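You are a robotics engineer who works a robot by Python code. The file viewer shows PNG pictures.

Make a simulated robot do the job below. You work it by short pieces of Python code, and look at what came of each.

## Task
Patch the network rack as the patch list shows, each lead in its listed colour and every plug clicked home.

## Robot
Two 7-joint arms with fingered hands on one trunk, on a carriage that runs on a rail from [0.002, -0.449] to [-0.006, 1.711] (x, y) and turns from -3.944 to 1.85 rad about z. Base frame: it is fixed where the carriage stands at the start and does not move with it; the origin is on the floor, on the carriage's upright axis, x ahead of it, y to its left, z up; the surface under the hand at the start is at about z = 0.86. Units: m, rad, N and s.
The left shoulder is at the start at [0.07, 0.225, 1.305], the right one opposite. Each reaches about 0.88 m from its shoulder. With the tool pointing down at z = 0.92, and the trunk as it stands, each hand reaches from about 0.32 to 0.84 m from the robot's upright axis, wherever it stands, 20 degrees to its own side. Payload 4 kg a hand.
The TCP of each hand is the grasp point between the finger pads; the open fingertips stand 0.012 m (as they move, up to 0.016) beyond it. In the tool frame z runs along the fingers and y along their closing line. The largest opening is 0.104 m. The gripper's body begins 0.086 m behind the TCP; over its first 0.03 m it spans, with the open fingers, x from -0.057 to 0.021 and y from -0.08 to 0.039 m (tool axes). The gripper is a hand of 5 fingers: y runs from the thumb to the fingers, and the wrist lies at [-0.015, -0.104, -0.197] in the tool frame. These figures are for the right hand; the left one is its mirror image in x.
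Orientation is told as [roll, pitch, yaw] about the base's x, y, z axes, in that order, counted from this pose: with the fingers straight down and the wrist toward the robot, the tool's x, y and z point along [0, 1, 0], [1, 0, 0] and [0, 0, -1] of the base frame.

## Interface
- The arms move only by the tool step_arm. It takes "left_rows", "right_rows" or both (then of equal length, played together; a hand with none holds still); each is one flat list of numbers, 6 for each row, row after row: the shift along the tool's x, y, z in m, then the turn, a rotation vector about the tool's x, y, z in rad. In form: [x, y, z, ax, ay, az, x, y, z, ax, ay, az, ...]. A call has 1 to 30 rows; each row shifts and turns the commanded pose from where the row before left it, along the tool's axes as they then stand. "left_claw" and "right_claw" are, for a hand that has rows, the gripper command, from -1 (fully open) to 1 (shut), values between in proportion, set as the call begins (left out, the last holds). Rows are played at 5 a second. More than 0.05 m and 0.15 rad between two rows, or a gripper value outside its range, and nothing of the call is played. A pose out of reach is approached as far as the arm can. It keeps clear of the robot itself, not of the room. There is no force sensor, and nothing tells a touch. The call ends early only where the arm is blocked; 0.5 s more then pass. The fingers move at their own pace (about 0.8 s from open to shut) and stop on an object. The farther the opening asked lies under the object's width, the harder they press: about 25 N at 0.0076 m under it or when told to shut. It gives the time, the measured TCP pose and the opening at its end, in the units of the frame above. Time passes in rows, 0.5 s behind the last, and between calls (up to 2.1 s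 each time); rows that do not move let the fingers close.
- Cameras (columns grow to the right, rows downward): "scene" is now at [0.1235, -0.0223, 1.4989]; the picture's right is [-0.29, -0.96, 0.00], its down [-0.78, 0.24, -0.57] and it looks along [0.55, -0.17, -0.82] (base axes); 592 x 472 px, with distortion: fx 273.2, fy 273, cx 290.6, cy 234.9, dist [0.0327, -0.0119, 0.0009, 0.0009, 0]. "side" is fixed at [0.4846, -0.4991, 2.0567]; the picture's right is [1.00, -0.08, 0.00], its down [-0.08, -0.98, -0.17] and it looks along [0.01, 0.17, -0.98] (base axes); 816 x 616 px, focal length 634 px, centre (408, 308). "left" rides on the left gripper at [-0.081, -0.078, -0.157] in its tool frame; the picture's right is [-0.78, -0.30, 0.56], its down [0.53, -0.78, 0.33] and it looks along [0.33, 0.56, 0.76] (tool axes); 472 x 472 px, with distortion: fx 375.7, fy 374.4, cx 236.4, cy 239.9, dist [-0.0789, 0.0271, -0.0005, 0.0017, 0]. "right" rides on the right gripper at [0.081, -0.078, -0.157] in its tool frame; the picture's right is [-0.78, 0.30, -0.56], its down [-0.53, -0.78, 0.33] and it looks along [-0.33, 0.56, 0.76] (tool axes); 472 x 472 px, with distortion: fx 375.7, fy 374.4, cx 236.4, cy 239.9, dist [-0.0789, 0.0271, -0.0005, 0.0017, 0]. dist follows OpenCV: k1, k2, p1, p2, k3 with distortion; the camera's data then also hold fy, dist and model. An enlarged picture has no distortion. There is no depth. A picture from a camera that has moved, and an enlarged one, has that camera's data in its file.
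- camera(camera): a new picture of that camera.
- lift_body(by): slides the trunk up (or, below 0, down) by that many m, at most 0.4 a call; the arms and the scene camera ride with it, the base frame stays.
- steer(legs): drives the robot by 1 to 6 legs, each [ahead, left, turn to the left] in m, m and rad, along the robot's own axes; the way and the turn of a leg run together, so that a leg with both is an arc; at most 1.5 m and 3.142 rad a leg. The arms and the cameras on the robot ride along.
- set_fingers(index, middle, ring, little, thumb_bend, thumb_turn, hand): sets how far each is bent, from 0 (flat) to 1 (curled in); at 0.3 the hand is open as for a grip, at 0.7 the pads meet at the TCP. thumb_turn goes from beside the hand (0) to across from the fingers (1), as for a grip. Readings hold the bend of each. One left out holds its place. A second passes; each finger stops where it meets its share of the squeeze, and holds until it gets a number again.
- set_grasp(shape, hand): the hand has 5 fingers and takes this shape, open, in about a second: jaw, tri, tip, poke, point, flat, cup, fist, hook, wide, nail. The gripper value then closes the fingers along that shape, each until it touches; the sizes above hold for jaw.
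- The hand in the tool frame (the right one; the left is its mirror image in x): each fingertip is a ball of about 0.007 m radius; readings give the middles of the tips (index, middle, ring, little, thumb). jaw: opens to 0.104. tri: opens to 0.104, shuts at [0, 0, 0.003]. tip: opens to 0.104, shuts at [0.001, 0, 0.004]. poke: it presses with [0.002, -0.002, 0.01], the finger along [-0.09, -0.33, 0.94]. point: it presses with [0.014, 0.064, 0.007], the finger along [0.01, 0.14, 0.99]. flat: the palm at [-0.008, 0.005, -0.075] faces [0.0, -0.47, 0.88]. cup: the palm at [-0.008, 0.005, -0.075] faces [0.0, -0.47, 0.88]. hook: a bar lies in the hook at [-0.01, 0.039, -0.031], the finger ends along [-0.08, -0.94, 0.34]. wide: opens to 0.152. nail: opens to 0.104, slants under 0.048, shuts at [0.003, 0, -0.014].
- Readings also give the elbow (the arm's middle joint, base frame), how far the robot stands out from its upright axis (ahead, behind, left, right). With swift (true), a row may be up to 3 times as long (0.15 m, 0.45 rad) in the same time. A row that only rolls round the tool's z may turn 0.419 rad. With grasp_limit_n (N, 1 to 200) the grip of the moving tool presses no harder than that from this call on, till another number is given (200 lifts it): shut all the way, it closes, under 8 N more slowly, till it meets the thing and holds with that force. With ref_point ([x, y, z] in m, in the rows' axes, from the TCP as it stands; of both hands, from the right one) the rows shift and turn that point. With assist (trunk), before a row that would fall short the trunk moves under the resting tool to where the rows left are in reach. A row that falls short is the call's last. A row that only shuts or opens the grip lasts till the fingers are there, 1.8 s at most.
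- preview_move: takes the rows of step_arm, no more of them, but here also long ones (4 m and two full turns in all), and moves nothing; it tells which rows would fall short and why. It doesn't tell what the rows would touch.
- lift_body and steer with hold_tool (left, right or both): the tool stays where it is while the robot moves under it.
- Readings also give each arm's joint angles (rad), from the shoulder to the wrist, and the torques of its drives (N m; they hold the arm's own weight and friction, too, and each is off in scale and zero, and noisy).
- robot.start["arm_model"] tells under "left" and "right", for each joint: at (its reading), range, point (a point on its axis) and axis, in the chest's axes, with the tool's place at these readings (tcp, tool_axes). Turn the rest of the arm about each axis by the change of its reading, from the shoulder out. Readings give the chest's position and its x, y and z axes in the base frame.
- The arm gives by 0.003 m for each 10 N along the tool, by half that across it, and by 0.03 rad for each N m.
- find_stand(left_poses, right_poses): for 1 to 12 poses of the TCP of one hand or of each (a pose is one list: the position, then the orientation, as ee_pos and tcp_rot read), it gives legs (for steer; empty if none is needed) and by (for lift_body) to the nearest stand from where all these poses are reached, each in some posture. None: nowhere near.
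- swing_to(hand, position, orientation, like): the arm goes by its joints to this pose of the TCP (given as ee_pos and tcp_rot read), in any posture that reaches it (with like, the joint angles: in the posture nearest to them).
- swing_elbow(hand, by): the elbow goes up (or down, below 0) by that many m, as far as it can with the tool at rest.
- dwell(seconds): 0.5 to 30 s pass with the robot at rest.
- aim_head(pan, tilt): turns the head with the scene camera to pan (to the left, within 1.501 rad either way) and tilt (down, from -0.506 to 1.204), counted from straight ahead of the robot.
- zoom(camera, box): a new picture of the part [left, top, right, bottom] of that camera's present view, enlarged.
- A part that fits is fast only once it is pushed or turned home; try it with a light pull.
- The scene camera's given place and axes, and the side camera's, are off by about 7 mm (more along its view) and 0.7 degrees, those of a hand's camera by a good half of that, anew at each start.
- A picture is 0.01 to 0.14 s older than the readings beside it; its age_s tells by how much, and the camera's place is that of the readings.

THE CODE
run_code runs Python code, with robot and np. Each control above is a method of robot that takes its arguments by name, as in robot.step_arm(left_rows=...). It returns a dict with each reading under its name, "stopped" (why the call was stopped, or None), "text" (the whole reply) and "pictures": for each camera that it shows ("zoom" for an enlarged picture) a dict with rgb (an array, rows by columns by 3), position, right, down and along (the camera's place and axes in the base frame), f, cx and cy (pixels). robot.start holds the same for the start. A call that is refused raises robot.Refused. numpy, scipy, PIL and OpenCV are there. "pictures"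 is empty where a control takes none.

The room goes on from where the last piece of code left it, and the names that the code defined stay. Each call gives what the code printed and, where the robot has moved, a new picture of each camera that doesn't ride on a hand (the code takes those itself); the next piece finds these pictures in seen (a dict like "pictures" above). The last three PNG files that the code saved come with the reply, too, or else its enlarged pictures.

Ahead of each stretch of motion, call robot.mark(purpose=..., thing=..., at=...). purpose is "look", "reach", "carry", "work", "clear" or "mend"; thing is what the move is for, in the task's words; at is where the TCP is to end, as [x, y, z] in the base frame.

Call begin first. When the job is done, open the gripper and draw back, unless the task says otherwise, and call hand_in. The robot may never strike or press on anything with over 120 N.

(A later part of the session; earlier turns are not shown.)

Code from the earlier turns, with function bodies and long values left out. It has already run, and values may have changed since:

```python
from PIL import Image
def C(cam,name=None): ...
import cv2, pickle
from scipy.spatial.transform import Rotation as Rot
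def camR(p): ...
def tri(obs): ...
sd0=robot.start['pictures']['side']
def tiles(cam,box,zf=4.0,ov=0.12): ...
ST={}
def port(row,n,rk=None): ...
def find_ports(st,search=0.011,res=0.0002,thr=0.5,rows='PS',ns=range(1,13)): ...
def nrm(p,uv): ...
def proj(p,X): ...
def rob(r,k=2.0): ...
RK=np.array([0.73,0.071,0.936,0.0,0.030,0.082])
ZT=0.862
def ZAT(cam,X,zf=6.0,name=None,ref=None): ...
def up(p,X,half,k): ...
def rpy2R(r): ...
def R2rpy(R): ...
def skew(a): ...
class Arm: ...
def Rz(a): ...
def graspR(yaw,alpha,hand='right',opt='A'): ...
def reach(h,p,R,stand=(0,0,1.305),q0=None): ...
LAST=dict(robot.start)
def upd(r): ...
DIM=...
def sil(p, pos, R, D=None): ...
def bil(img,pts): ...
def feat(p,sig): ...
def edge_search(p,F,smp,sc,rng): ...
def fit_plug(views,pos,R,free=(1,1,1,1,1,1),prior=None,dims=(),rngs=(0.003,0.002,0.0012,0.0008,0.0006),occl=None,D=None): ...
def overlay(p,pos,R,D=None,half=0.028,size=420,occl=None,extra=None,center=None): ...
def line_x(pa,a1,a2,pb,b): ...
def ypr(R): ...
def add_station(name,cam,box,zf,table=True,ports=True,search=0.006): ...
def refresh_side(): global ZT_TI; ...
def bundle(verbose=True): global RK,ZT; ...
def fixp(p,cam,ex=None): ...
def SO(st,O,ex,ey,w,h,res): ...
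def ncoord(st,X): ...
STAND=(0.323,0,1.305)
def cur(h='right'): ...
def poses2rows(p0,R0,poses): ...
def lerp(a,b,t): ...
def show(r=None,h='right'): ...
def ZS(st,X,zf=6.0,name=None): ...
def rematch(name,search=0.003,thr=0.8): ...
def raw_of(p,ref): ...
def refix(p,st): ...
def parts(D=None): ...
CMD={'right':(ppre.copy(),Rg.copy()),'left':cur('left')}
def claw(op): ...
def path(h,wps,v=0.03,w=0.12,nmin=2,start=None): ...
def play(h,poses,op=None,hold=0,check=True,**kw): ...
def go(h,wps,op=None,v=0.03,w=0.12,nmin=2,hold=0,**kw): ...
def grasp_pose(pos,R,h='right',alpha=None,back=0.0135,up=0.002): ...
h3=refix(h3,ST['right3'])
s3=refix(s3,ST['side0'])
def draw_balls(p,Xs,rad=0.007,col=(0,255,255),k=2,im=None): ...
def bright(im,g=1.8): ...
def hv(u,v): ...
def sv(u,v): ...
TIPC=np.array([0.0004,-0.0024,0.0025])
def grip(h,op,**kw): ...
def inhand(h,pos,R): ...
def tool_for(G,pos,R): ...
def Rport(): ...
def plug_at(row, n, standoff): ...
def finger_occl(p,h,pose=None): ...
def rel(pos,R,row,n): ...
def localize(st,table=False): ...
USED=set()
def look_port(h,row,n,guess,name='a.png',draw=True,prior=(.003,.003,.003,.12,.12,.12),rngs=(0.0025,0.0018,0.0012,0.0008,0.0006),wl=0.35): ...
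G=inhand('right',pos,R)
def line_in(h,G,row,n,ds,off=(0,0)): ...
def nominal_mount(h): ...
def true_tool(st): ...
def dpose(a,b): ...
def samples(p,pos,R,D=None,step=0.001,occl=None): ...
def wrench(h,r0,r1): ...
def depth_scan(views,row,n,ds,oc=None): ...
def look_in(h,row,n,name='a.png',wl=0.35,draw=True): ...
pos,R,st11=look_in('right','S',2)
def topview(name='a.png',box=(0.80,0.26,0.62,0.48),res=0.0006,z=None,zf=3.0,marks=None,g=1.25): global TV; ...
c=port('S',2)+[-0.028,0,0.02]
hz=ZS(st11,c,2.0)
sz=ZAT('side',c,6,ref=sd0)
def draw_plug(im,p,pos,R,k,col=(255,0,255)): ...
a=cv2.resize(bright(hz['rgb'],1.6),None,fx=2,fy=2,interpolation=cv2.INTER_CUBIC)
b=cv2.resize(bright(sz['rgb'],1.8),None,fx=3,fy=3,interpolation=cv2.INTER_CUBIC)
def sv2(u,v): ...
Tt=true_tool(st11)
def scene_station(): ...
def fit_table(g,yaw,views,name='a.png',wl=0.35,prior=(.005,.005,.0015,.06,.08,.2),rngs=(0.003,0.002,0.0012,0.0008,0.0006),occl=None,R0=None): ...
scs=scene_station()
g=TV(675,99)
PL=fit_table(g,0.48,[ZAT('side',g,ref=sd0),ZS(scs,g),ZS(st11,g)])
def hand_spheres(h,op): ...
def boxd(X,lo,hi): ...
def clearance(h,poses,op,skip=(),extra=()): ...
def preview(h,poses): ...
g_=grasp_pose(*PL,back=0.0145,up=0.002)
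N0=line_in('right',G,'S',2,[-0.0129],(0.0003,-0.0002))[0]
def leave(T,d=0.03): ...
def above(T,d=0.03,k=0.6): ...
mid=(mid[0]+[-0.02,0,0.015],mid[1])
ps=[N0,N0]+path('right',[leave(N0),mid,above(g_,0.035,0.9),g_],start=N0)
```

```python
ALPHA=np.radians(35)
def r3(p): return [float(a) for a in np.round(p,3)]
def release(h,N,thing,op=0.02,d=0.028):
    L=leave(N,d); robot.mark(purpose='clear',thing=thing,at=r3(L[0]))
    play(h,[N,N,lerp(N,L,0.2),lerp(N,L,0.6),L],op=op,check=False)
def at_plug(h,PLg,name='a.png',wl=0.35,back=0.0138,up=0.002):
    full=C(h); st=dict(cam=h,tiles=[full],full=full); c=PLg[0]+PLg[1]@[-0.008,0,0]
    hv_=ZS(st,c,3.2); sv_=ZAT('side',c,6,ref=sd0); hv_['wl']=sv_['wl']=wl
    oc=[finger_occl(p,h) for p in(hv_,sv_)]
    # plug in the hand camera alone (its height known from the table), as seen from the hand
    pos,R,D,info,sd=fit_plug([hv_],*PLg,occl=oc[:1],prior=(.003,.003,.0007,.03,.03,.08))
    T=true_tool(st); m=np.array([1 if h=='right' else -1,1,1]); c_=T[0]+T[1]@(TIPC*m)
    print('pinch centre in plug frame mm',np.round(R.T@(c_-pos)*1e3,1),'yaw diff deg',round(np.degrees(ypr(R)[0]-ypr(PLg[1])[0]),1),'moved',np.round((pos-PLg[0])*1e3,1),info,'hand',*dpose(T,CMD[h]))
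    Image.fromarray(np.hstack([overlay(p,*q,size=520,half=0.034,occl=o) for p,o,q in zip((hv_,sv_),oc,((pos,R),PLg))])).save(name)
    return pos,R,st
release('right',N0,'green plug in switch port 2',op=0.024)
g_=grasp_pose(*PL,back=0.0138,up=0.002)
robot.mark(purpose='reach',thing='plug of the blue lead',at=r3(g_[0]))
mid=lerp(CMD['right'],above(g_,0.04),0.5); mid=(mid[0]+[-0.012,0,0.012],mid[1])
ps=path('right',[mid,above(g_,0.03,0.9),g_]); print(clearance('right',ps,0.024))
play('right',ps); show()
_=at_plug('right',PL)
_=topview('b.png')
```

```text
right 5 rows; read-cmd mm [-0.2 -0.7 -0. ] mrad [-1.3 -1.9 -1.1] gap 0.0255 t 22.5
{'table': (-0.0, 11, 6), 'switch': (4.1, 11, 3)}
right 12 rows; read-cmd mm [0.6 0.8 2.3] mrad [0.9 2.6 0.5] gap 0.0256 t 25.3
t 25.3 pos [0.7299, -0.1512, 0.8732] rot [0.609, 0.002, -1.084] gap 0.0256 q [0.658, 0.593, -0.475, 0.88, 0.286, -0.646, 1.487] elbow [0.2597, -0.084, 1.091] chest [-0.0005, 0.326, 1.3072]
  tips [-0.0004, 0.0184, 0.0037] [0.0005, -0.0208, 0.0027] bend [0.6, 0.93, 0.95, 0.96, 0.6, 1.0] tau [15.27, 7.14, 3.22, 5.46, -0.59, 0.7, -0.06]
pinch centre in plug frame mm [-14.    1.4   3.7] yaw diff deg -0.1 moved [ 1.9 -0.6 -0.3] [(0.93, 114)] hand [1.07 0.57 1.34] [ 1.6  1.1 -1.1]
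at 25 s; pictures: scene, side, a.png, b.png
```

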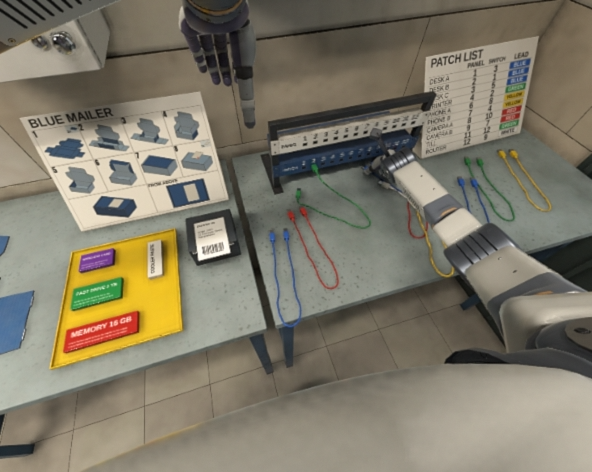

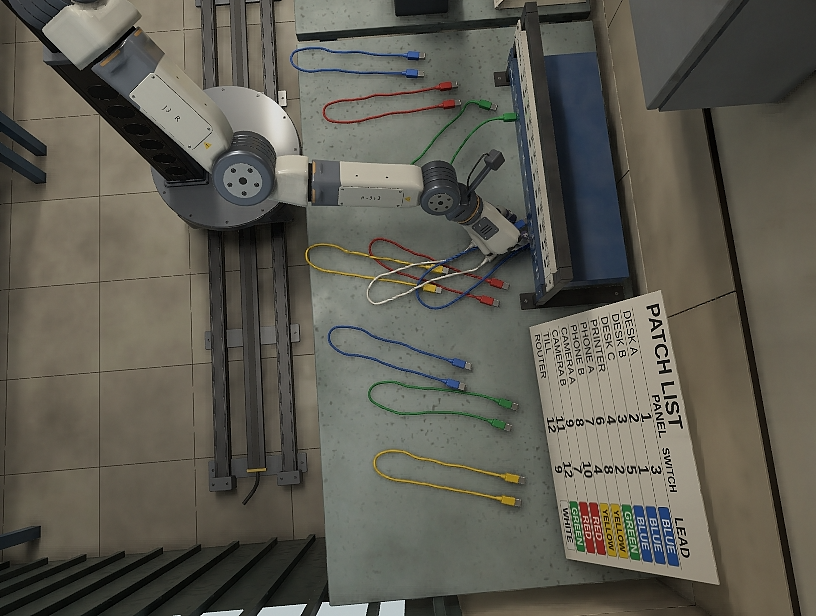

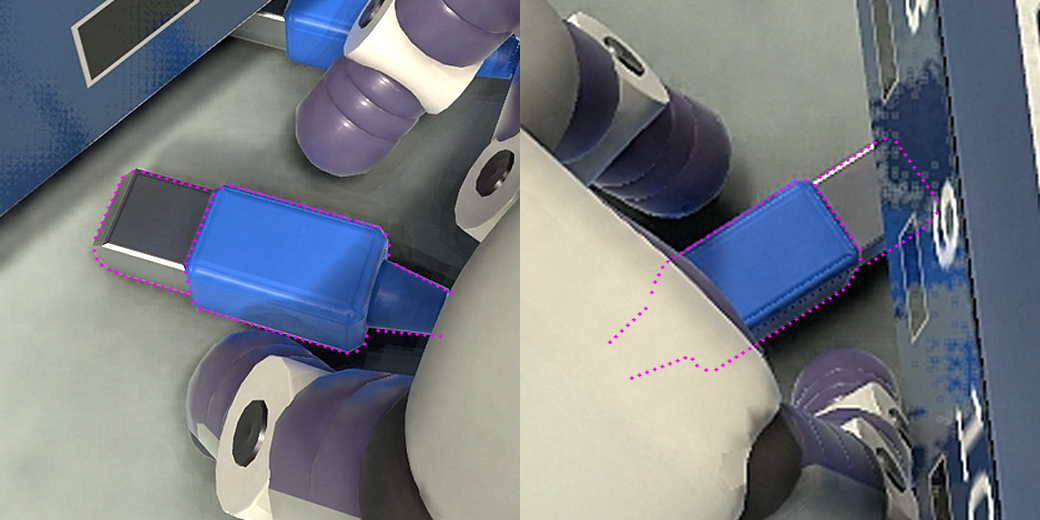

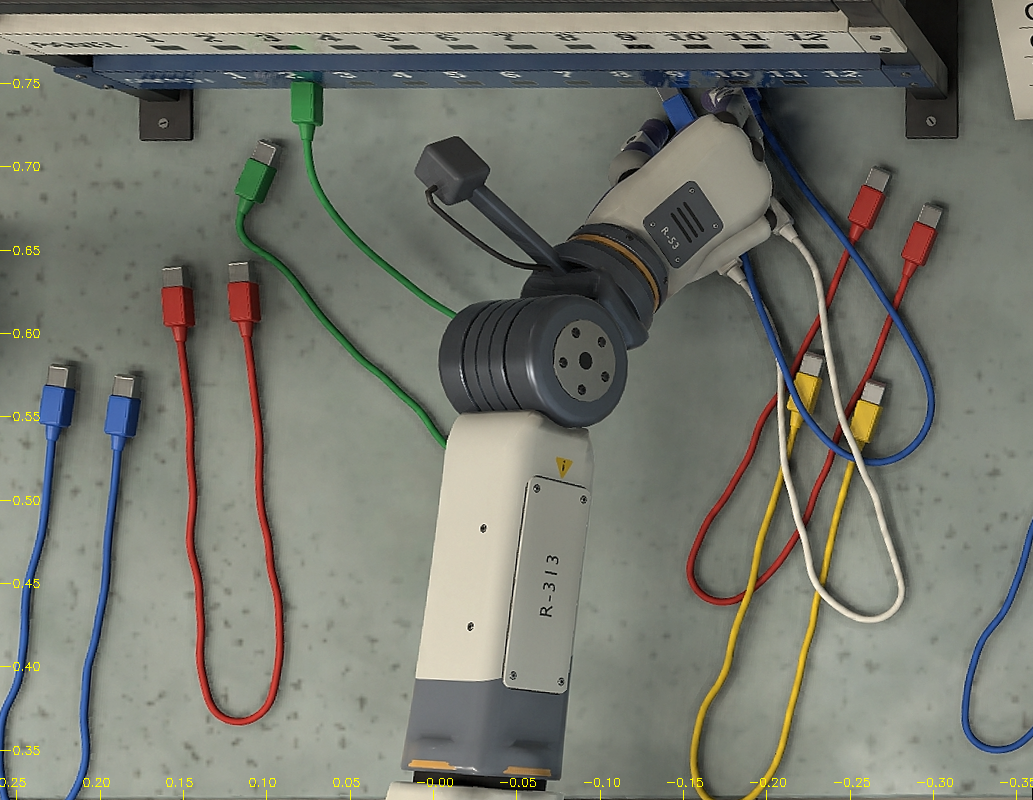

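```python
def hand_station(h,table=False):
    full=C(h); st=dict(cam=h,tiles=[full],full=full)
    cand=[(r_,k) for r_ in 'PS' for k in range(1,13) if (r_,k) not in USED]
    q=fixp(full,h); Xp=np.array([port(*a) for a in cand]); cc=(Xp-q['position'])@camR(q)
    uv=proj(q,Xp); ok=(uv>8).all(1)&(uv<464).all(1)&(cc[:,2]>0.03)&(np.abs(cc[:,:2]/cc[:,2:])<0.8).all(1)
    st['ports']={}; st['rms']=None
    if ok.sum()>=2:
        st['tiles']=tiles(h,[uv[ok,0].min()-25,uv[ok,1].min()-25,uv[ok,0].max()+25,uv[ok,1].max()+25],2.3)
        for srch in(0.008,0.002):
            pt={k:v for k,v in find_ports(st,search=srch,thr=0.72).items() if k not in USED}
            if len(pt)>=2: st['ports']=pt; st['rms']=round(localize(st),2)
    return st
def at_plug(h,PLg,name='a.png',wl=0.35,draw=True):
    st=hand_station(h); c=PLg[0]+PLg[1]@[-0.008,0,0]
    hv_=ZS(st,c,3.2); sv_=ZAT('side',c,6,ref=sd0); hv_['wl']=sv_['wl']=wl
    oc=[finger_occl(p,h) for p in(hv_,sv_)]
    pos,R,D,info,sd=fit_plug([hv_],*PLg,occl=oc[:1],prior=(.003,.003,.0005,.03,.03,.08))
    T=true_tool(st); m=np.array([1 if h=='right' else -1,1,1]); c_=T[0]+T[1]@(TIPC*m)
    print('ports',len(st['ports']),st['rms'],'| pinch centre in plug frame mm',np.round(R.T@(c_-pos)*1e3,1),'yaw diff',round(np.degrees(ypr(R)[0]-ypr(PLg[1])[0]),1),'moved',np.round((pos-PLg[0])*1e3,1),info,'hand',*dpose(T,CMD[h]))
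    if draw: Image.fromarray(np.hstack([overlay(p,*q,size=480,half=0.034,occl=o) for p,o,q in zip((hv_,sv_),oc,((pos,R),PLg))])).save(name)
    st['c']=R.T@(c_-pos); st['views']=(hv_,sv_)
    return pos,R,st
pos,R,stg=at_plug('right',PL,draw=False)
print('right4 (first grasp) pinch height',(lambda T:(T[0]+T[1]@TIPC)[2]-ZT-0.006)(true_tool(ST['right4'])))
```

```text
ports 5 0.22 | pinch centre in plug frame mm [-14.    1.3   3.4] yaw diff -0.1 moved [-0.2 -0.2 -0.2] [(0.96, 114)] hand [-0.93  0.94  1.13] [ 2.4  2.  -1.5]
right4 (first grasp) pinch height 0.002532316011664376
at 25 s; pictures: 272_zoom.png, 273_zoom.png, 274_zoom.png
```

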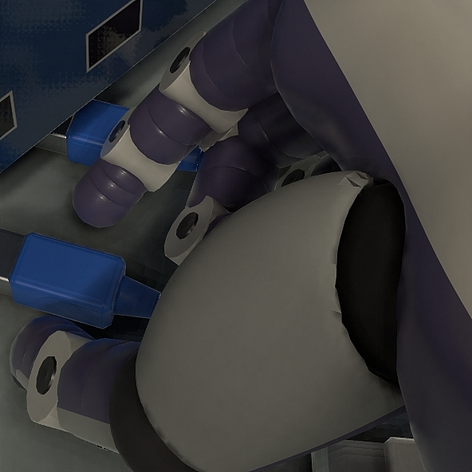

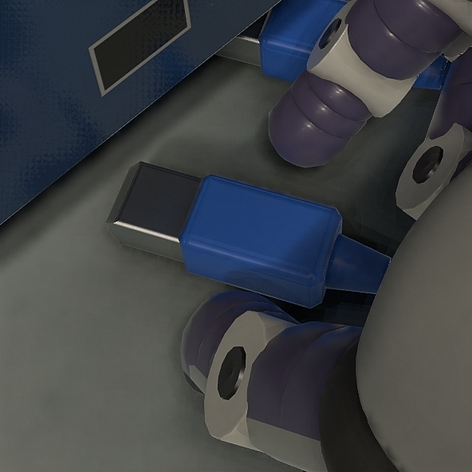

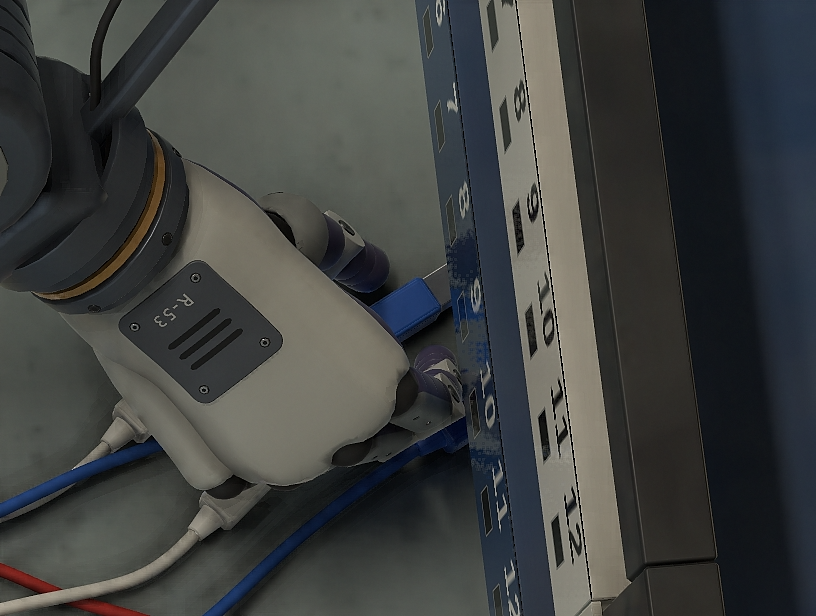

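```python
def close_on(h,PLg,c,want=(-0.0138,0,0.0022)):
    d=PLg[1]@(np.array(want)-c); d=np.clip(d,-0.004,0.004)
    if np.linalg.norm(d)>0.001:
        CM=(CMD[h][0]+d,CMD[h][1]); play(h,[CM],check=False)
    else: d=d*0
    grip(h,0.0)
    return inhand(h,*PLg)
G=close_on('right',PL,stg['c']); G=(G[0]*0+np.array([0.0104,-0.0018,0.0123]),G[1]); show()
T=tool_for(G,*plug_at('S',3,0.007))
robot.mark(purpose='carry',thing='plug of the blue lead to switch port 3',at=r3(T[0]))
a=CMD['right']
w1=(a[0]+[-0.016,-0.006,0.012],a[1]); w2=(np.array([0.688,-0.125,0.92]),lerp(a,T,0.25)[1]); w3=(T[0]+[-0.014,-0.03,0.004],lerp(a,T,0.9)[1])
ps=path('right',[w1,w2,w3,T],v=0.025); print(clearance('right',ps,0.008))
play('right',ps); show(); FREE=dict(LAST)
def look_port(h,row,n,guess,name='a.png',draw=True,prior=(.003,.003,.003,.12,.12,.12),rngs=(0.0025,0.0018,0.0012,0.0008,0.0006),wl=0.35,verbose=True,use=(0,1)):
    st=hand_station(h)
    c=guess[0]+guess[1]@[-0.003,0,0]
    hv_=ZS(st,c,3.0); sv_=ZAT('side',c,6,ref=sd0); hv_['wl']=sv_['wl']=wl
    vw=[hv_,sv_]; oc=[finger_occl(p,h) for p in vw]
    pos,R,D,info,sd=fit_plug([vw[i] for i in use],*guess,occl=[oc[i] for i in use],prior=prior,rngs=rngs)
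    if verbose: print(f'{row}{n}: ports',len(st['ports']),'rms',st['rms'],'| tip mm, ypr deg',*rel(pos,R,row,n),info,'hand',*dpose(true_tool(st),CMD[h]))
    if draw: Image.fromarray(np.hstack([overlay(p,pos,R,size=520,half=0.032,center=c,extra=[port(row,n)],occl=o) for p,o in zip(vw,oc)])).save(name)
    st['views']=(hv_,sv_)
    return pos,R,st
pos,R,stp=look_port('right','S',3,plug_at('S',3,0.007))
_=topview('b.png')
```

```text
right 1 rows; read-cmd mm [ 0.3 -0.5  2. ] mrad [2.7 3.5 0.5] gap 0.0263 t 25.8
right 1 rows; read-cmd mm [-1.3 -0.9  0.7] mrad [0.9 2.6 0.5] gap 0.0175 t 26.7
t 26.7 pos [0.7287, -0.1539, 0.8705] rot [0.609, 0.002, -1.084] gap 0.0175 q [0.661, 0.59, -0.475, 0.867, 0.286, -0.639, 1.484] elbow [0.2564, -0.0809, 1.0888] chest [-0.0014, 0.324, 1.306]
  tips [0.001, 0.012, 0.0035] [0.0015, -0.0137, 0.0021] bend [0.68, 0.98, 1.0, 1.0, 0.64, 1.0] tau [14.74, 7.29, 2.47, 5.07, -0.37, 0.54, -0.14]
{'table': (4.8, 0, 6), 'S2': (7.2, 11, 6), 'S2b': (7.3, 11, 6), 'switch': (8.1, 0, 3)}
right 12 rows; read-cmd mm [-1.7  1.   1.7] mrad [-4.2 -2.2 -2.8] gap 0.0146 t 29.7
t 29.7 pos [0.7003, 0.016, 0.9357] rot [0.618, 0.005, -1.571] gap 0.0146 q [0.63, 0.291, -0.51, 1.29, -0.298, -1.478, 2.129] elbow [0.2758, 0.0112, 1.0511] chest [-0.001, 0.3263, 1.3045]
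  tips [0.001, 0.012, 0.0035] [0.0012, -0.0122, 0.0019] bend [0.66, 1.0, 1.0, 1.0, 0.65, 1.0] tau [16.45, 1.62, 2.53, 6.05, -1.0, 0.35, -0.15]
S3: ports 16 rms 0.85 | tip mm, ypr deg [-7.26  0.25  2.79] [ 1.8 -4.8  4.4] [(0.91, 74), (0.86, 71)] hand [0.12 1.53 1.31] [-3.7 -4.  -3.1]
at 32 s; pictures: scene, side, a.png, b.png
```

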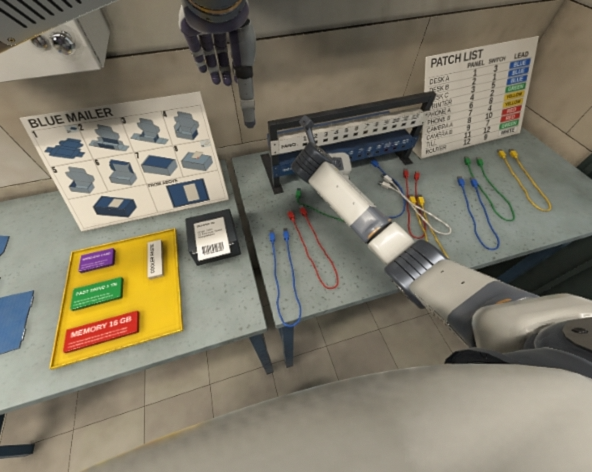

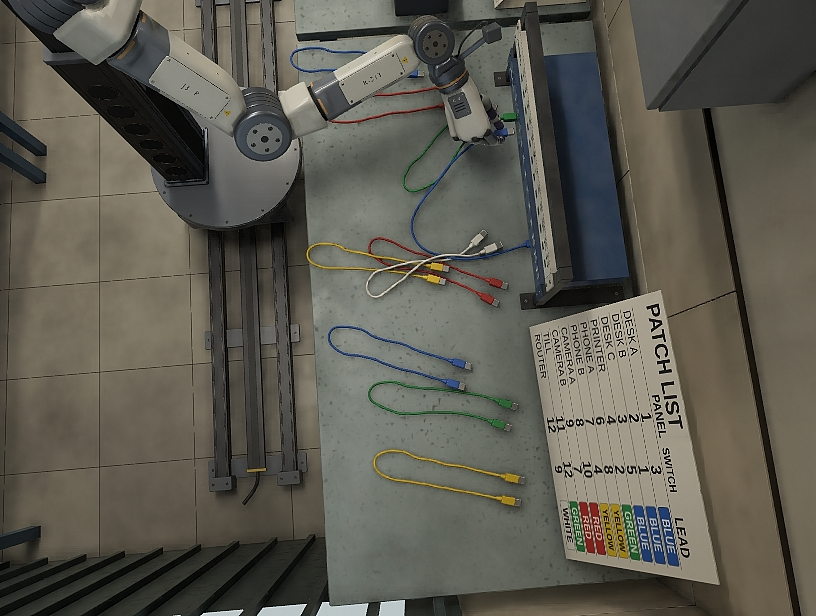

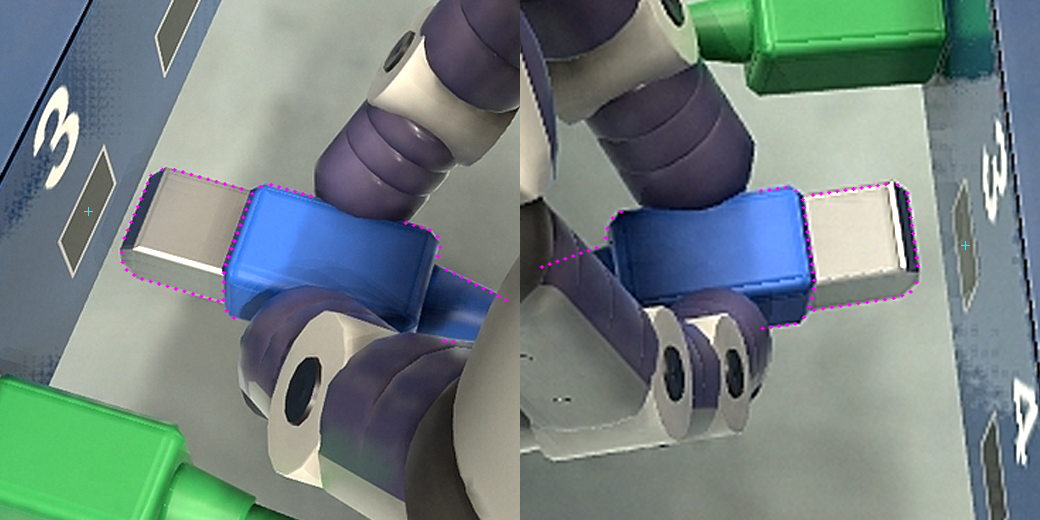

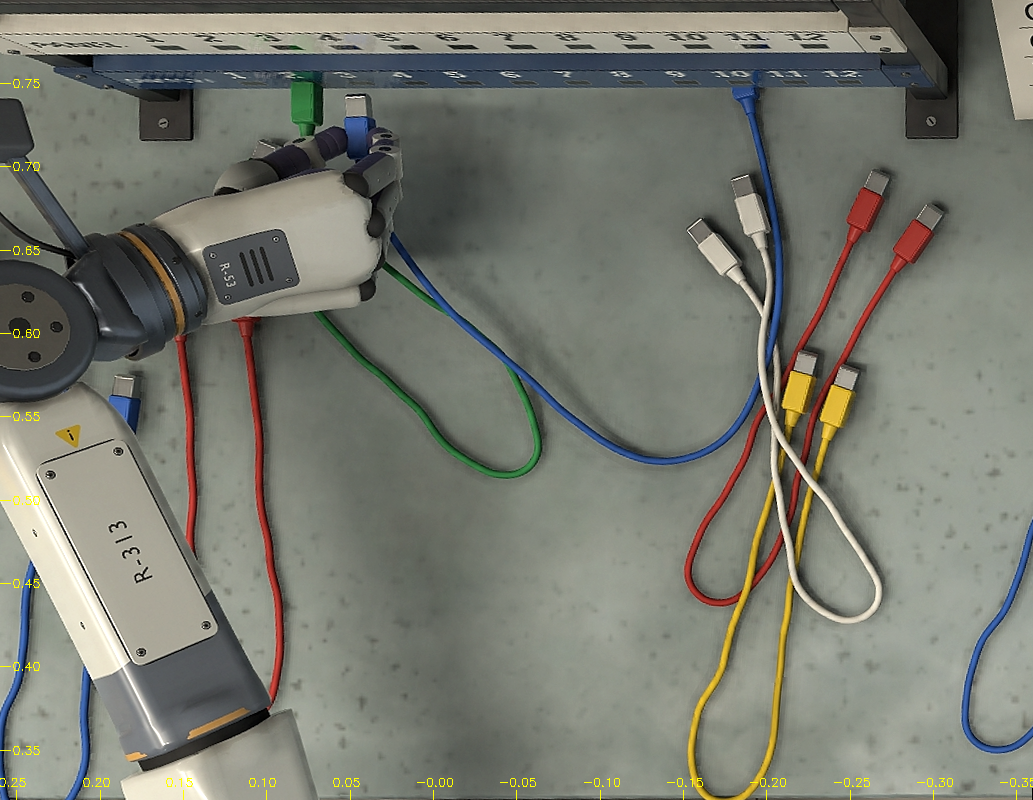

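```python
def insert_poses(h,G,row,n,keep=0.4,final=0.0235,start=0.003):
    Q=Rport(); Rh=CMD[h][1]@G[1]; y,pt,rl=ypr(Q.T@Rh)
    k=float(np.clip(pt*keep,np.radians(-2.5),np.radians(1.0)))
    Rp=Q@Rot.from_euler('ZYX',[0,k,0.3*rl]).as_matrix()
    def P(d,dz=0.0,lev=None):
        lev=float(np.clip((-d-0.002)/0.005,0,1)) if lev is None else lev
        a=np.array([DIM['Ln']*(1-lev)-0.0138*lev,0,0])          # point of the plug kept on the port's axis
        pos=port(row,n)+Q@[a[0]-DIM['Ln']-d,0,dz]-Rp@a
        return tool_for(G,pos,Rp)
    ds=[(start+0.002,0),(start,0),(0.0,0),(-0.003,-0.0002),(-0.007,-0.0012),(-0.011,-0.0018),(-0.015,-0.0021),(-0.019,-0.0025),(-final,-0.003)]
    return [P(*a) for a in ds],P
def look_in(h,row,n,name='a.png',wl=0.35,draw=True,use=(0,1)):
    st=hand_station(h); c=plug_at(row,n,-0.011)[0]+[-0.006,0,0]
    vw=[ZS(st,c,3.0),ZAT('side',c,6,ref=sd0)]
    for p in vw: p['wl']=wl
    oc=[finger_occl(p,h,true_tool(st)) for p in vw]; v2=[vw[i] for i in use]; o2=[oc[i] for i in use]
    d,s_=depth_scan(v2,row,n,np.arange(0.001,0.0135,0.0004),o2)
    pos,R,D,info,sd=fit_plug(v2,*plug_at(row,n,-d),occl=o2,prior=(.002,.0006,.0006,.04,.04,.04),rngs=(0.0012,0.0008,0.0006))
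    print(f'{row}{n} in: scan',round(d*1e3,1),'fit',*rel(pos,R,row,n),info,'ports',len(st['ports']),'hand',*dpose(true_tool(st),CMD[h]),'force',np.round(wrench(h,FREE,LAST),1))
    if draw: Image.fromarray(np.hstack([overlay(p,pos,R,size=480,half=0.03,occl=o) for p,o in zip(vw,oc)])).save(name)
    st['views']=vw
    return pos,R,st
def push_home(h,pos,R,row,n,thing,**kw):
    global G,PI
    G=inhand(h,pos,R); ps,PI=insert_poses(h,G,row,n,**kw)
    print('clearance',clearance(h,[PI(0.003),PI(-0.006),PI(-0.0129)],0.008))
    robot.mark(purpose='work',thing=thing,at=r3(PI(-0.0129)[0]))
    play(h,ps,op=0.0); show(h=h)
G=inhand('right',pos,R); ps,PI=insert_poses('right',G,'S',3); print(clearance('right',[PI(0.003),PI(-0.006),PI(-0.0129)],0.008))
push_home('right',pos,R,'S',3,'push the blue plug into switch port 3')
pos,R,sti=look_in('right','S',3)
```

```text
{'S2': (1.2, 2, 7), 'S2b': (3.9, 1, 7), 'switch': (4.3, 2, 6), 'bar': (7.7, 2, 23)}
clearance {'S2': (1.2, 2, 7), 'S2b': (3.9, 1, 7), 'switch': (4.3, 2, 6), 'bar': (7.7, 2, 23)}
right 9 rows; read-cmd mm [-8.5  0.2  3.3] mrad [-3.9  7.  -8.8] gap 0.0136 t 34.7
t 34.7 pos [0.7243, 0.0161, 0.9338] rot [0.561, -0.05, -1.611] gap 0.0136 q [0.759, 0.225, -0.559, 1.061, -0.319, -1.477, 2.138] elbow [0.3109, 0.0325, 1.0719] chest [-0.0055, 0.325, 1.305]
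  tips [0.001, 0.012, 0.0035] [-0.0069, -0.0096, -0.0001] bend [0.67, 1.0, 1.0, 1.0, 0.65, 1.0] tau [22.01, -0.07, 2.63, 7.13, -1.36, 3.91, 0.19]
S3 in: scan 6.6 fit [ 6.96  0.23 -0.42] [ 6.  -0.4 -0.2] [(0.69, 54), (0.86, 22)] ports 11 hand [-8.67  0.67  3.95] [-2.9  5.9 -9.8] force [21.2  0.2 -3.9]
at 35 s; pictures: scene, side, a.png
```

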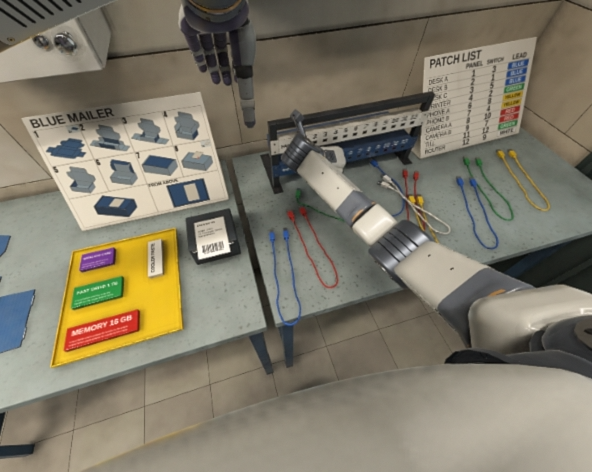

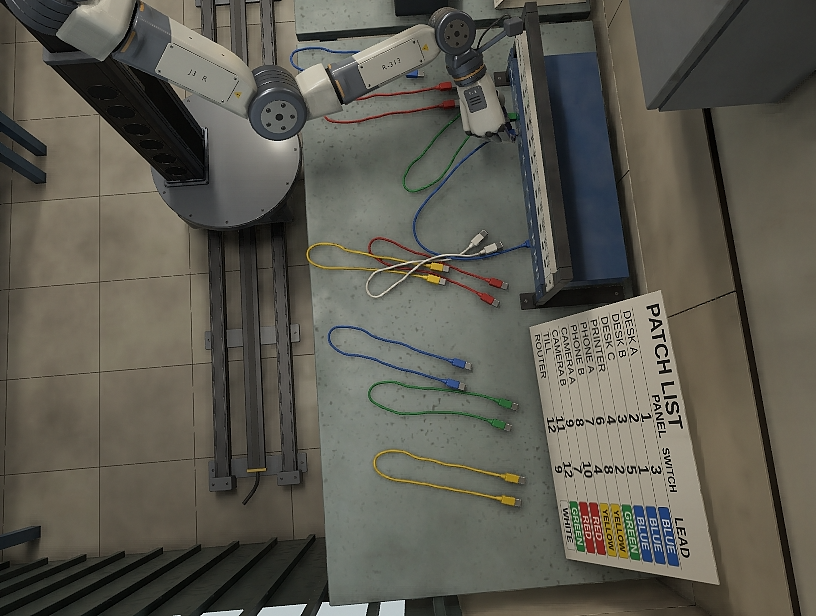

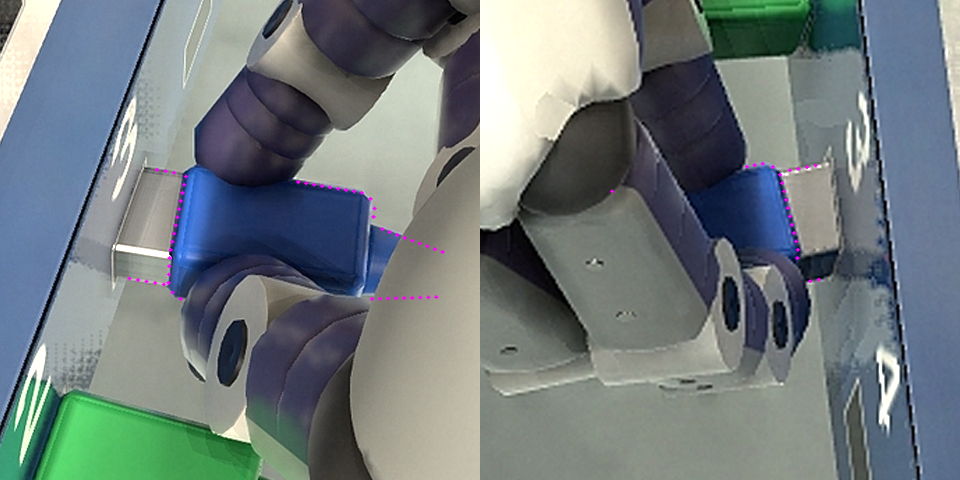

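```python
c=port('S',2)+[-0.024,-0.01,0.008]
z1=ZS(sti,c,3.0); z2=ZAT('side',c,6,ref=sd0); z3=ZAT('left',c,6); z4=ZAT('scene',c,6)
Image.fromarray(bright(z1['rgb'],1.7)).resize((800,800),Image.BICUBIC).save('a.png')
Image.fromarray(np.hstack([overlay(p,*plug_at('S',2,-0.0129),size=480,half=0.04,center=c,occl=lambda q:True) for p in(z2,z3,z4)])).save('b.png')
```

```text
at 35 s; pictures: a.png, b.png
```

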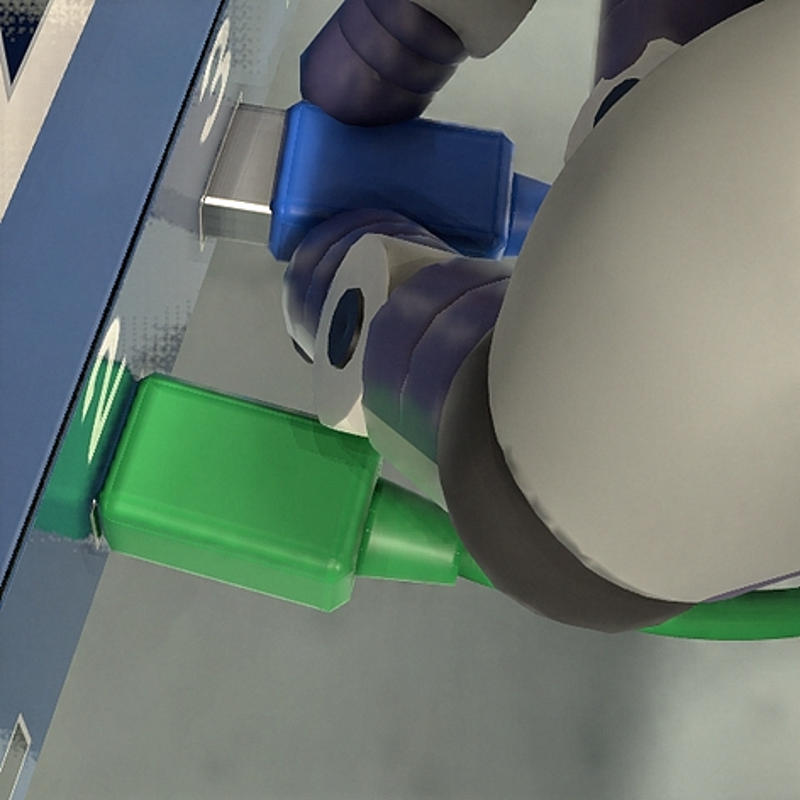

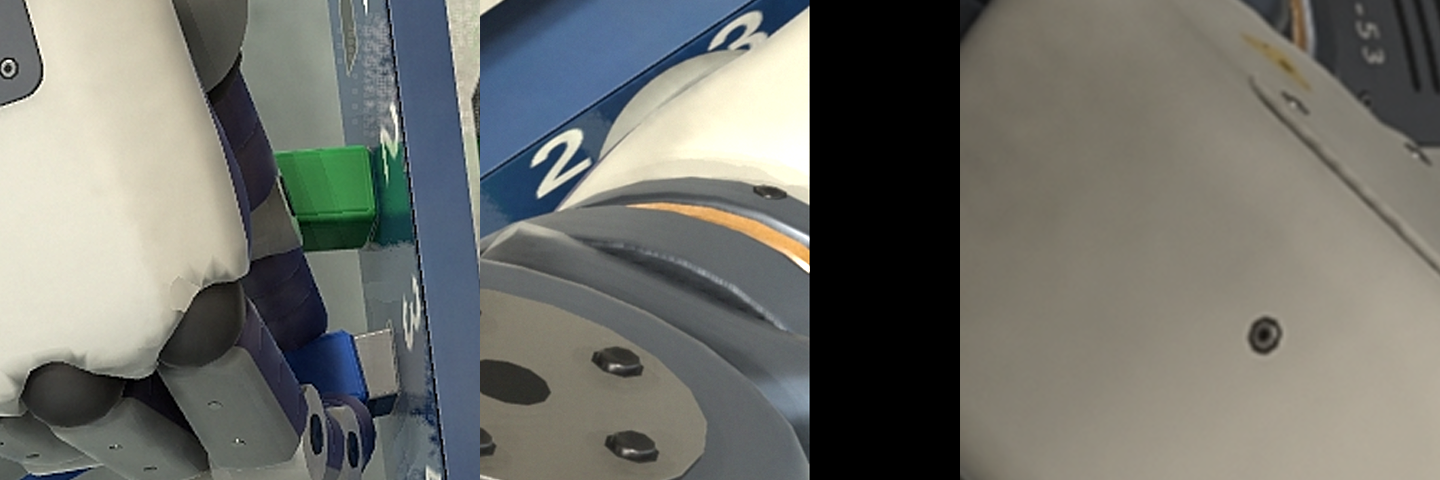

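```python
def seat_pose(h,row,n,depth,back=0.0145,up=0.0015,yaw=0.0,alpha=None):
    pos,Q=plug_at(row,n,-depth); return grasp_pose(pos,Q@Rz(yaw),h,alpha=alpha,back=back,up=up)
S0=seat_pose('right','S',3,0.007); S0=(S0[0]-[0,0.001,0.0005],S0[1])
robot.mark(purpose='mend',thing='regrip the blue plug in switch port 3',at=r3(S0[0]))
play('right',[PI(-0.018,-0.0018),PI(-0.0135,-0.0005)],check=False); show()
a=CMD['right']
play('right',[a,lerp(a,S0,0.5),S0],op=0.018,check=False); show()
pos,R,sti=look_in('right','S',3)
T=true_tool(sti); print('pinch centre',R.T@(T[0]+T[1]@TIPC-pos)*1e3)
```

```text
right 2 rows; read-cmd mm [ 0.2 -1.2  0.9] mrad [-0.1  0.8 -4.5] gap 0.0135 t 35.4
t 35.4 pos [0.723, 0.0147, 0.9339] rot [0.567, -0.046, -1.607] gap 0.0135 q [0.738, 0.237, -0.553, 1.108, -0.321, -1.491, 2.133] elbow [0.3057, 0.0329, 1.0686] chest [-0.0013, 0.3246, 1.3048]
  tips [0.001, 0.012, 0.0035] [-0.0035, -0.0093, 0.0012] bend [0.67, 1.0, 1.0, 1.0, 0.65, 1.0] tau [17.17, 0.91, 1.83, 6.75, -1.07, 0.89, -0.06]
right 3 rows; read-cmd mm [0.3 0.4 1. ] mrad [-1.  -4.1  0.2] gap 0.0186 t 37.0
t 37.0 pos [0.7157, 0.0139, 0.9338] rot [0.615, -0.001, -1.568] gap 0.0186 q [0.672, 0.283, -0.525, 1.215, -0.288, -1.443, 2.135] elbow [0.2879, 0.0128, 1.0586] chest [-0.0013, 0.3253, 1.3052]
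  tips [0.0012, 0.0143, 0.0043] [-0.0041, -0.013, 0.0007] bend [0.64, 1.0, 1.0, 1.0, 0.63, 1.0] tau [15.85, 2.07, 2.51, 6.08, -1.25, 0.06, -0.09]
S3 in: scan 6.6 fit [ 7.03  0.16 -0.01] [ 5.7 -2.3 -0.4] [(0.73, 67), (0.84, 49)] ports 14 hand [0.1  1.01 0.8 ] [ 0.4 -5.1  1.3] force [-2.6 -0.3  0.7]
pinch centre [-14.2153   2.5439   2.9284]
at 37 s; pictures: scene, side, a.png
```

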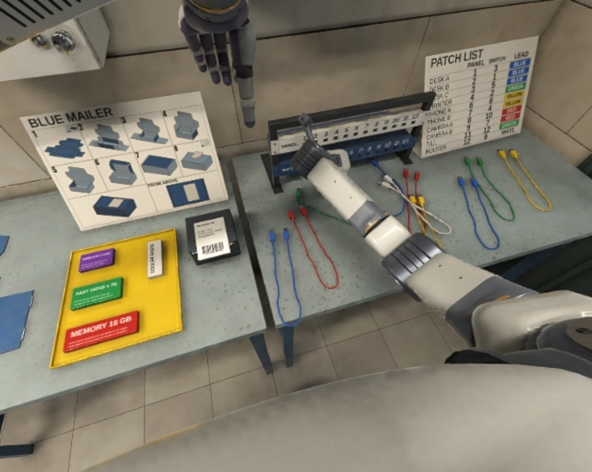

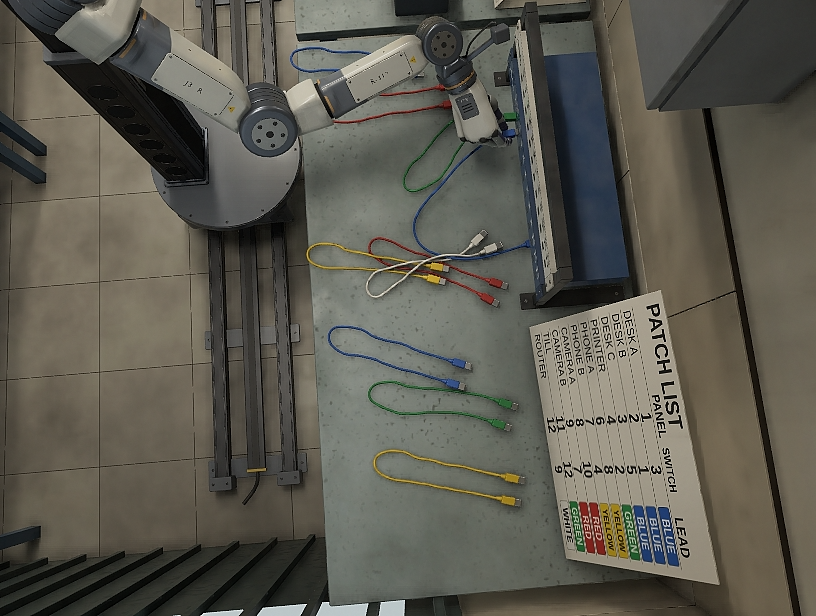

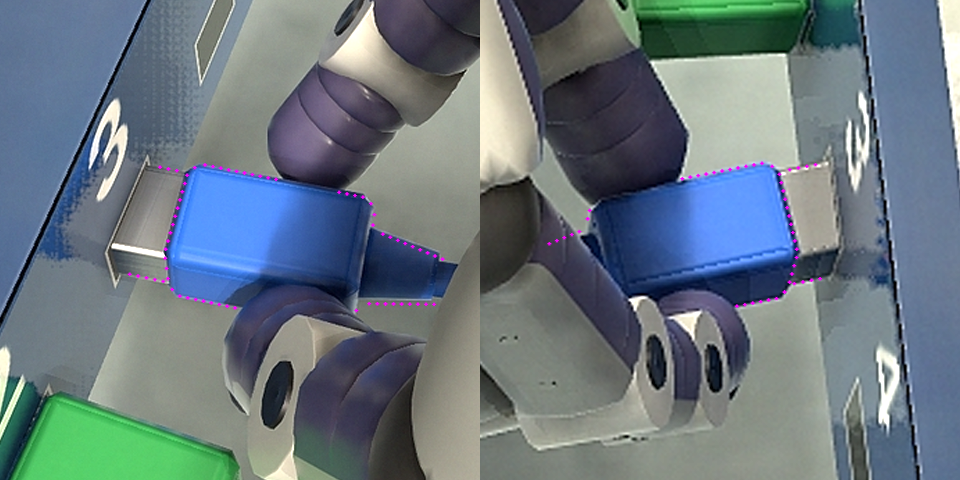

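```python
r=upd(robot.set_fingers(thumb_turn=0.95,hand='right')); show()
pos,R,sti=look_in('right','S',3)
```

```text
t 38.7 pos [0.7144, 0.0128, 0.934] rot [0.615, -0.001, -1.568] gap 0.0153 q [0.67, 0.284, -0.525, 1.218, -0.288, -1.445, 2.133] elbow [0.2871, 0.0141, 1.0578] chest [-0.0015, 0.3253, 1.3052]
  tips [0.0012, 0.0143, 0.0043] [0.0116, -0.015, 0.0021] bend [0.65, 1.0, 1.0, 1.0, 0.62, 0.95] tau [16.24, 2.34, 2.82, 6.15, -1.1, 0.42, -0.08]
S3 in: scan 6.6 fit [ 7.   -0.42  0.07] [ 2.5 -1.2 -1.6] [(0.69, 42), (0.44, 68)] ports 15 hand [-0.59  0.92  0.66] [-0.  -4.   0.6] force [-0.7 -0.8  0.3]
at 39 s; pictures: scene, side, a.png
```

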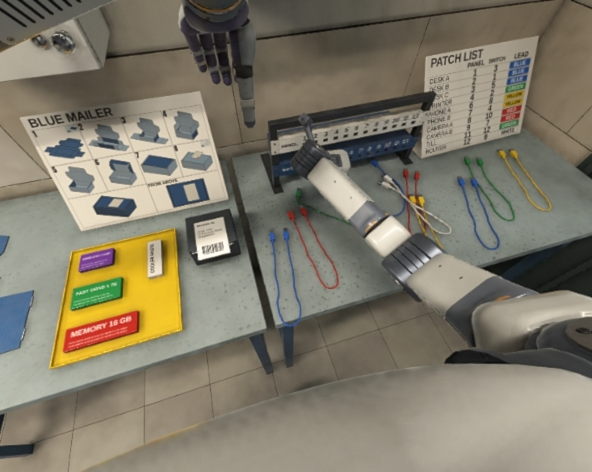

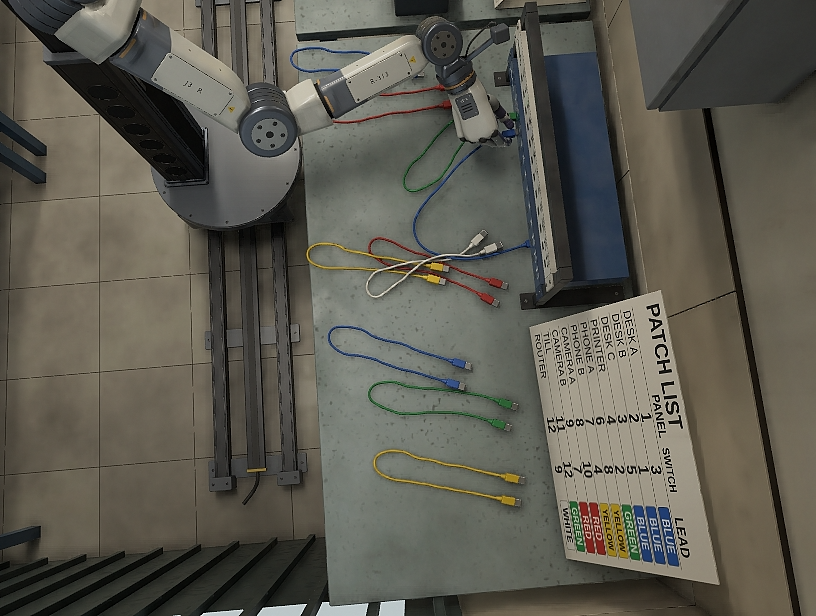

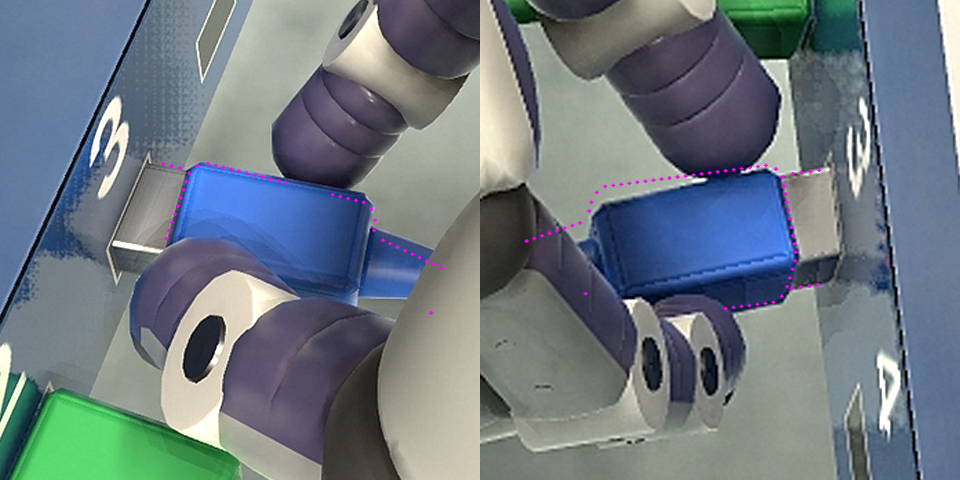

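```python
grip('right',0.0145); show()
if abs(LAST['right_fingertips'][4][0]-LAST['right_fingertips'][0][0])<0.004:
    grip('right',0.0); show()
pos,R,sti=look_in('right','S',3)
T=true_tool(sti); print('pinch centre',R.T@(T[0]+T[1]@TIPC-pos)*1e3)
```

```text
right 1 rows; read-cmd mm [-0.6 -0.8  1.4] mrad [-1.  -4.1  0.2] gap 0.0128 t 39.5
t 39.5 pos [0.7148, 0.0127, 0.9342] rot [0.615, -0.001, -1.568] gap 0.0128 q [0.672, 0.284, -0.524, 1.216, -0.288, -1.445, 2.133] elbow [0.2862, 0.012, 1.0591] chest [-0.0013, 0.3252, 1.3052]
  tips [0.0005, 0.0112, 0.0031] [0.0022, -0.014, 0.0037] bend [0.66, 0.96, 0.98, 0.99, 0.64, 1.0] tau [15.46, 2.01, 2.23, 6.17, -0.94, 0.09, -0.14]
right 1 rows; read-cmd mm [-1.  -0.2  0. ] mrad [-3.  -4.1  2.2] gap 0.0106 t 41.0
t 41.0 pos [0.7144, 0.0133, 0.9328] rot [0.615, -0.003, -1.566] gap 0.0106 q [0.67, 0.284, -0.525, 1.218, -0.288, -1.445, 2.133] elbow [0.2841, 0.0128, 1.0582] chest [-0.0015, 0.3255, 1.3052]
  tips [0.0005, 0.0093, 0.0034] [0.0047, -0.0126, 0.0029] bend [0.68, 0.99, 1.0, 1.0, 0.65, 1.0] tau [16.72, 3.19, 3.35, 6.17, -1.32, 0.23, 0.0]
S3 in: scan 6.6 fit [7.06 0.43 0.  ] [ 5.1 -2.7  1.7] [(0.9, 42), (0.8, 46)] ports 15 hand [-0.46  0.84  0.54] [-1.  -4.3  2.5] force [-1.2 -1.9  1.4]
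pinch centre [-14.8523   1.9582   2.7806]
at 41 s; pictures: scene, side, a.png
```

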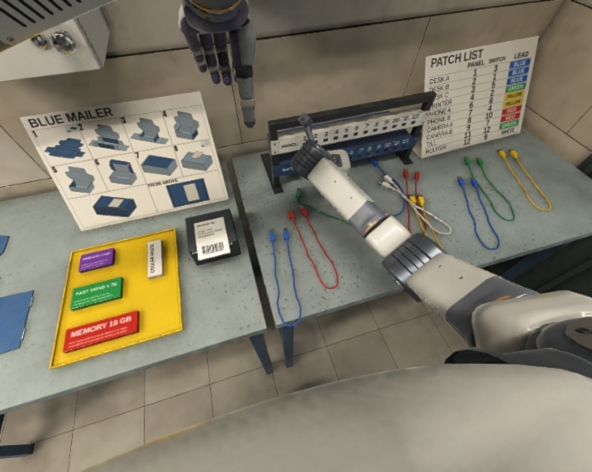

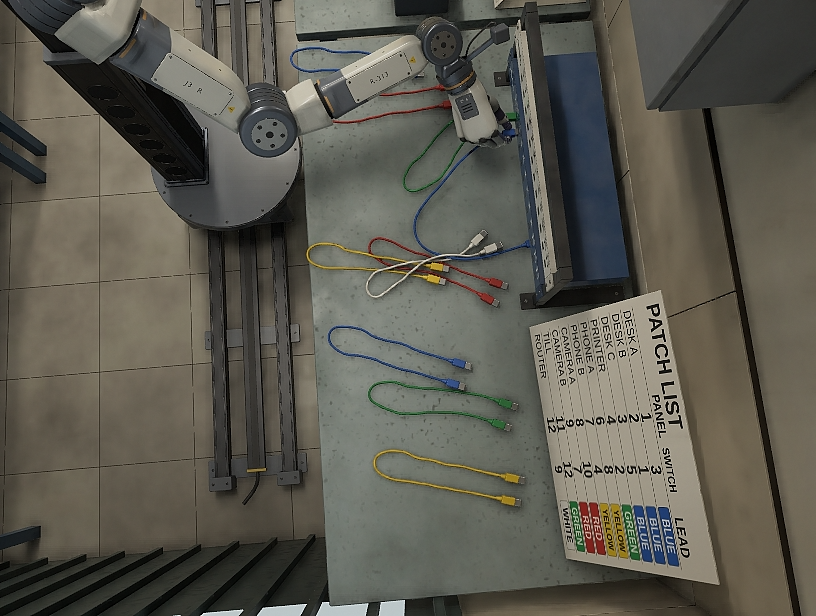

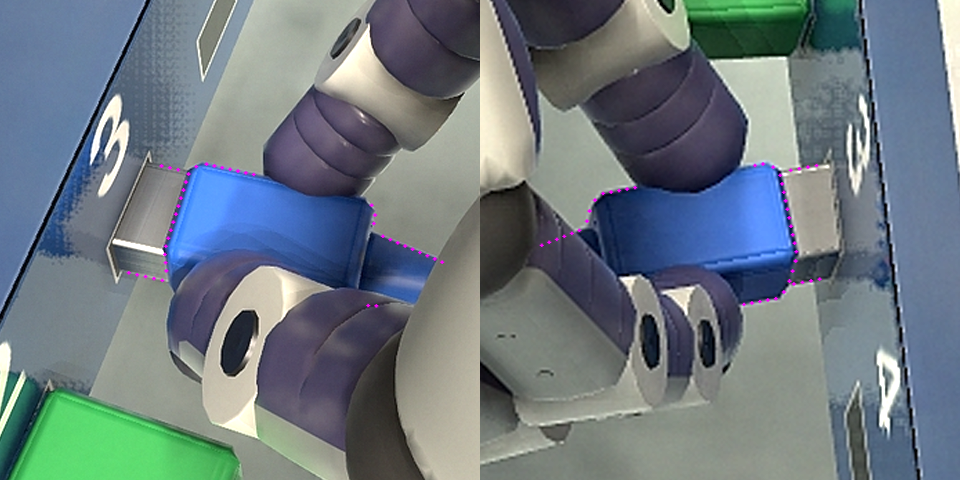

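```python
def push_from(h,pos,R,row,n,final=0.0225,step=0.003,ybias=0.0006,load0=0.0):
    # from a measured seat (depth, skew), square the plug and push; the hand's give is made up by going lower and to the thumb's side
    Q=Rport(); pin=Q.T@(pos+R@[-0.0145,0,0]-port(row,n)); d0=(Q.T@(pos-port(row,n)))[0]+DIM['Ln']
    a=CMD[h]; s=1 if h=='right' else -1; out=[]
    tot=final-d0-load0; m=int(np.ceil(tot/step))
    def at(adv):
        ov=min(adv+load0,0.010)
        return (a[0]+Q@[adv,-pin[1]+s*ybias*min(1,(adv+0.001)/0.005),-pin[2]-0.31*(ov-load0)],a[1])
    out=[at(0.0003)]+[at(tot*(i+1)/m) for i in range(m)]
    N=(a[0]+Q@[DIM['Ln']-d0-load0+0.0006,-pin[1],-pin[2]+0.31*load0],a[1])
    return out,N
ps,N0=push_from('right',pos,R,'S',3)
robot.mark(purpose='work',thing='push the blue plug into switch port 3',at=r3(N0[0]))
play('right',ps,check=False); show()
pos,R,sti=look_in('right','S',3)
```

```text
right 7 rows; read-cmd mm [-6.4 -1.1  3.6] mrad [-2.   0.9 -1.8] gap 0.0091 t 43.0
t 43.0 pos [0.7243, 0.015, 0.9345] rot [0.61, -0.002, -1.57] gap 0.0091 q [0.705, 0.258, -0.527, 1.148, -0.295, -1.424, 2.135] elbow [0.2946, 0.0222, 1.0693] chest [-0.0036, 0.3249, 1.3051]
  tips [0.0006, 0.0105, 0.0044] [0.0029, -0.0124, 0.0028] bend [0.67, 1.0, 1.0, 1.0, 0.65, 1.0] tau [20.34, 1.03, 2.85, 6.45, -1.34, 2.69, 0.23]
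S3 in: scan 13.0 fit [13.25  0.23  0.46] [ 1.4 -2.4  0.5] [(0.89, 36), (0.64, 33)] ports 12 hand [-7.4   0.48  3.19] [-1.  -0.5 -2.9] force [15.3 -0.6 -2.9]
at 43 s; pictures: scene, side, a.png
```

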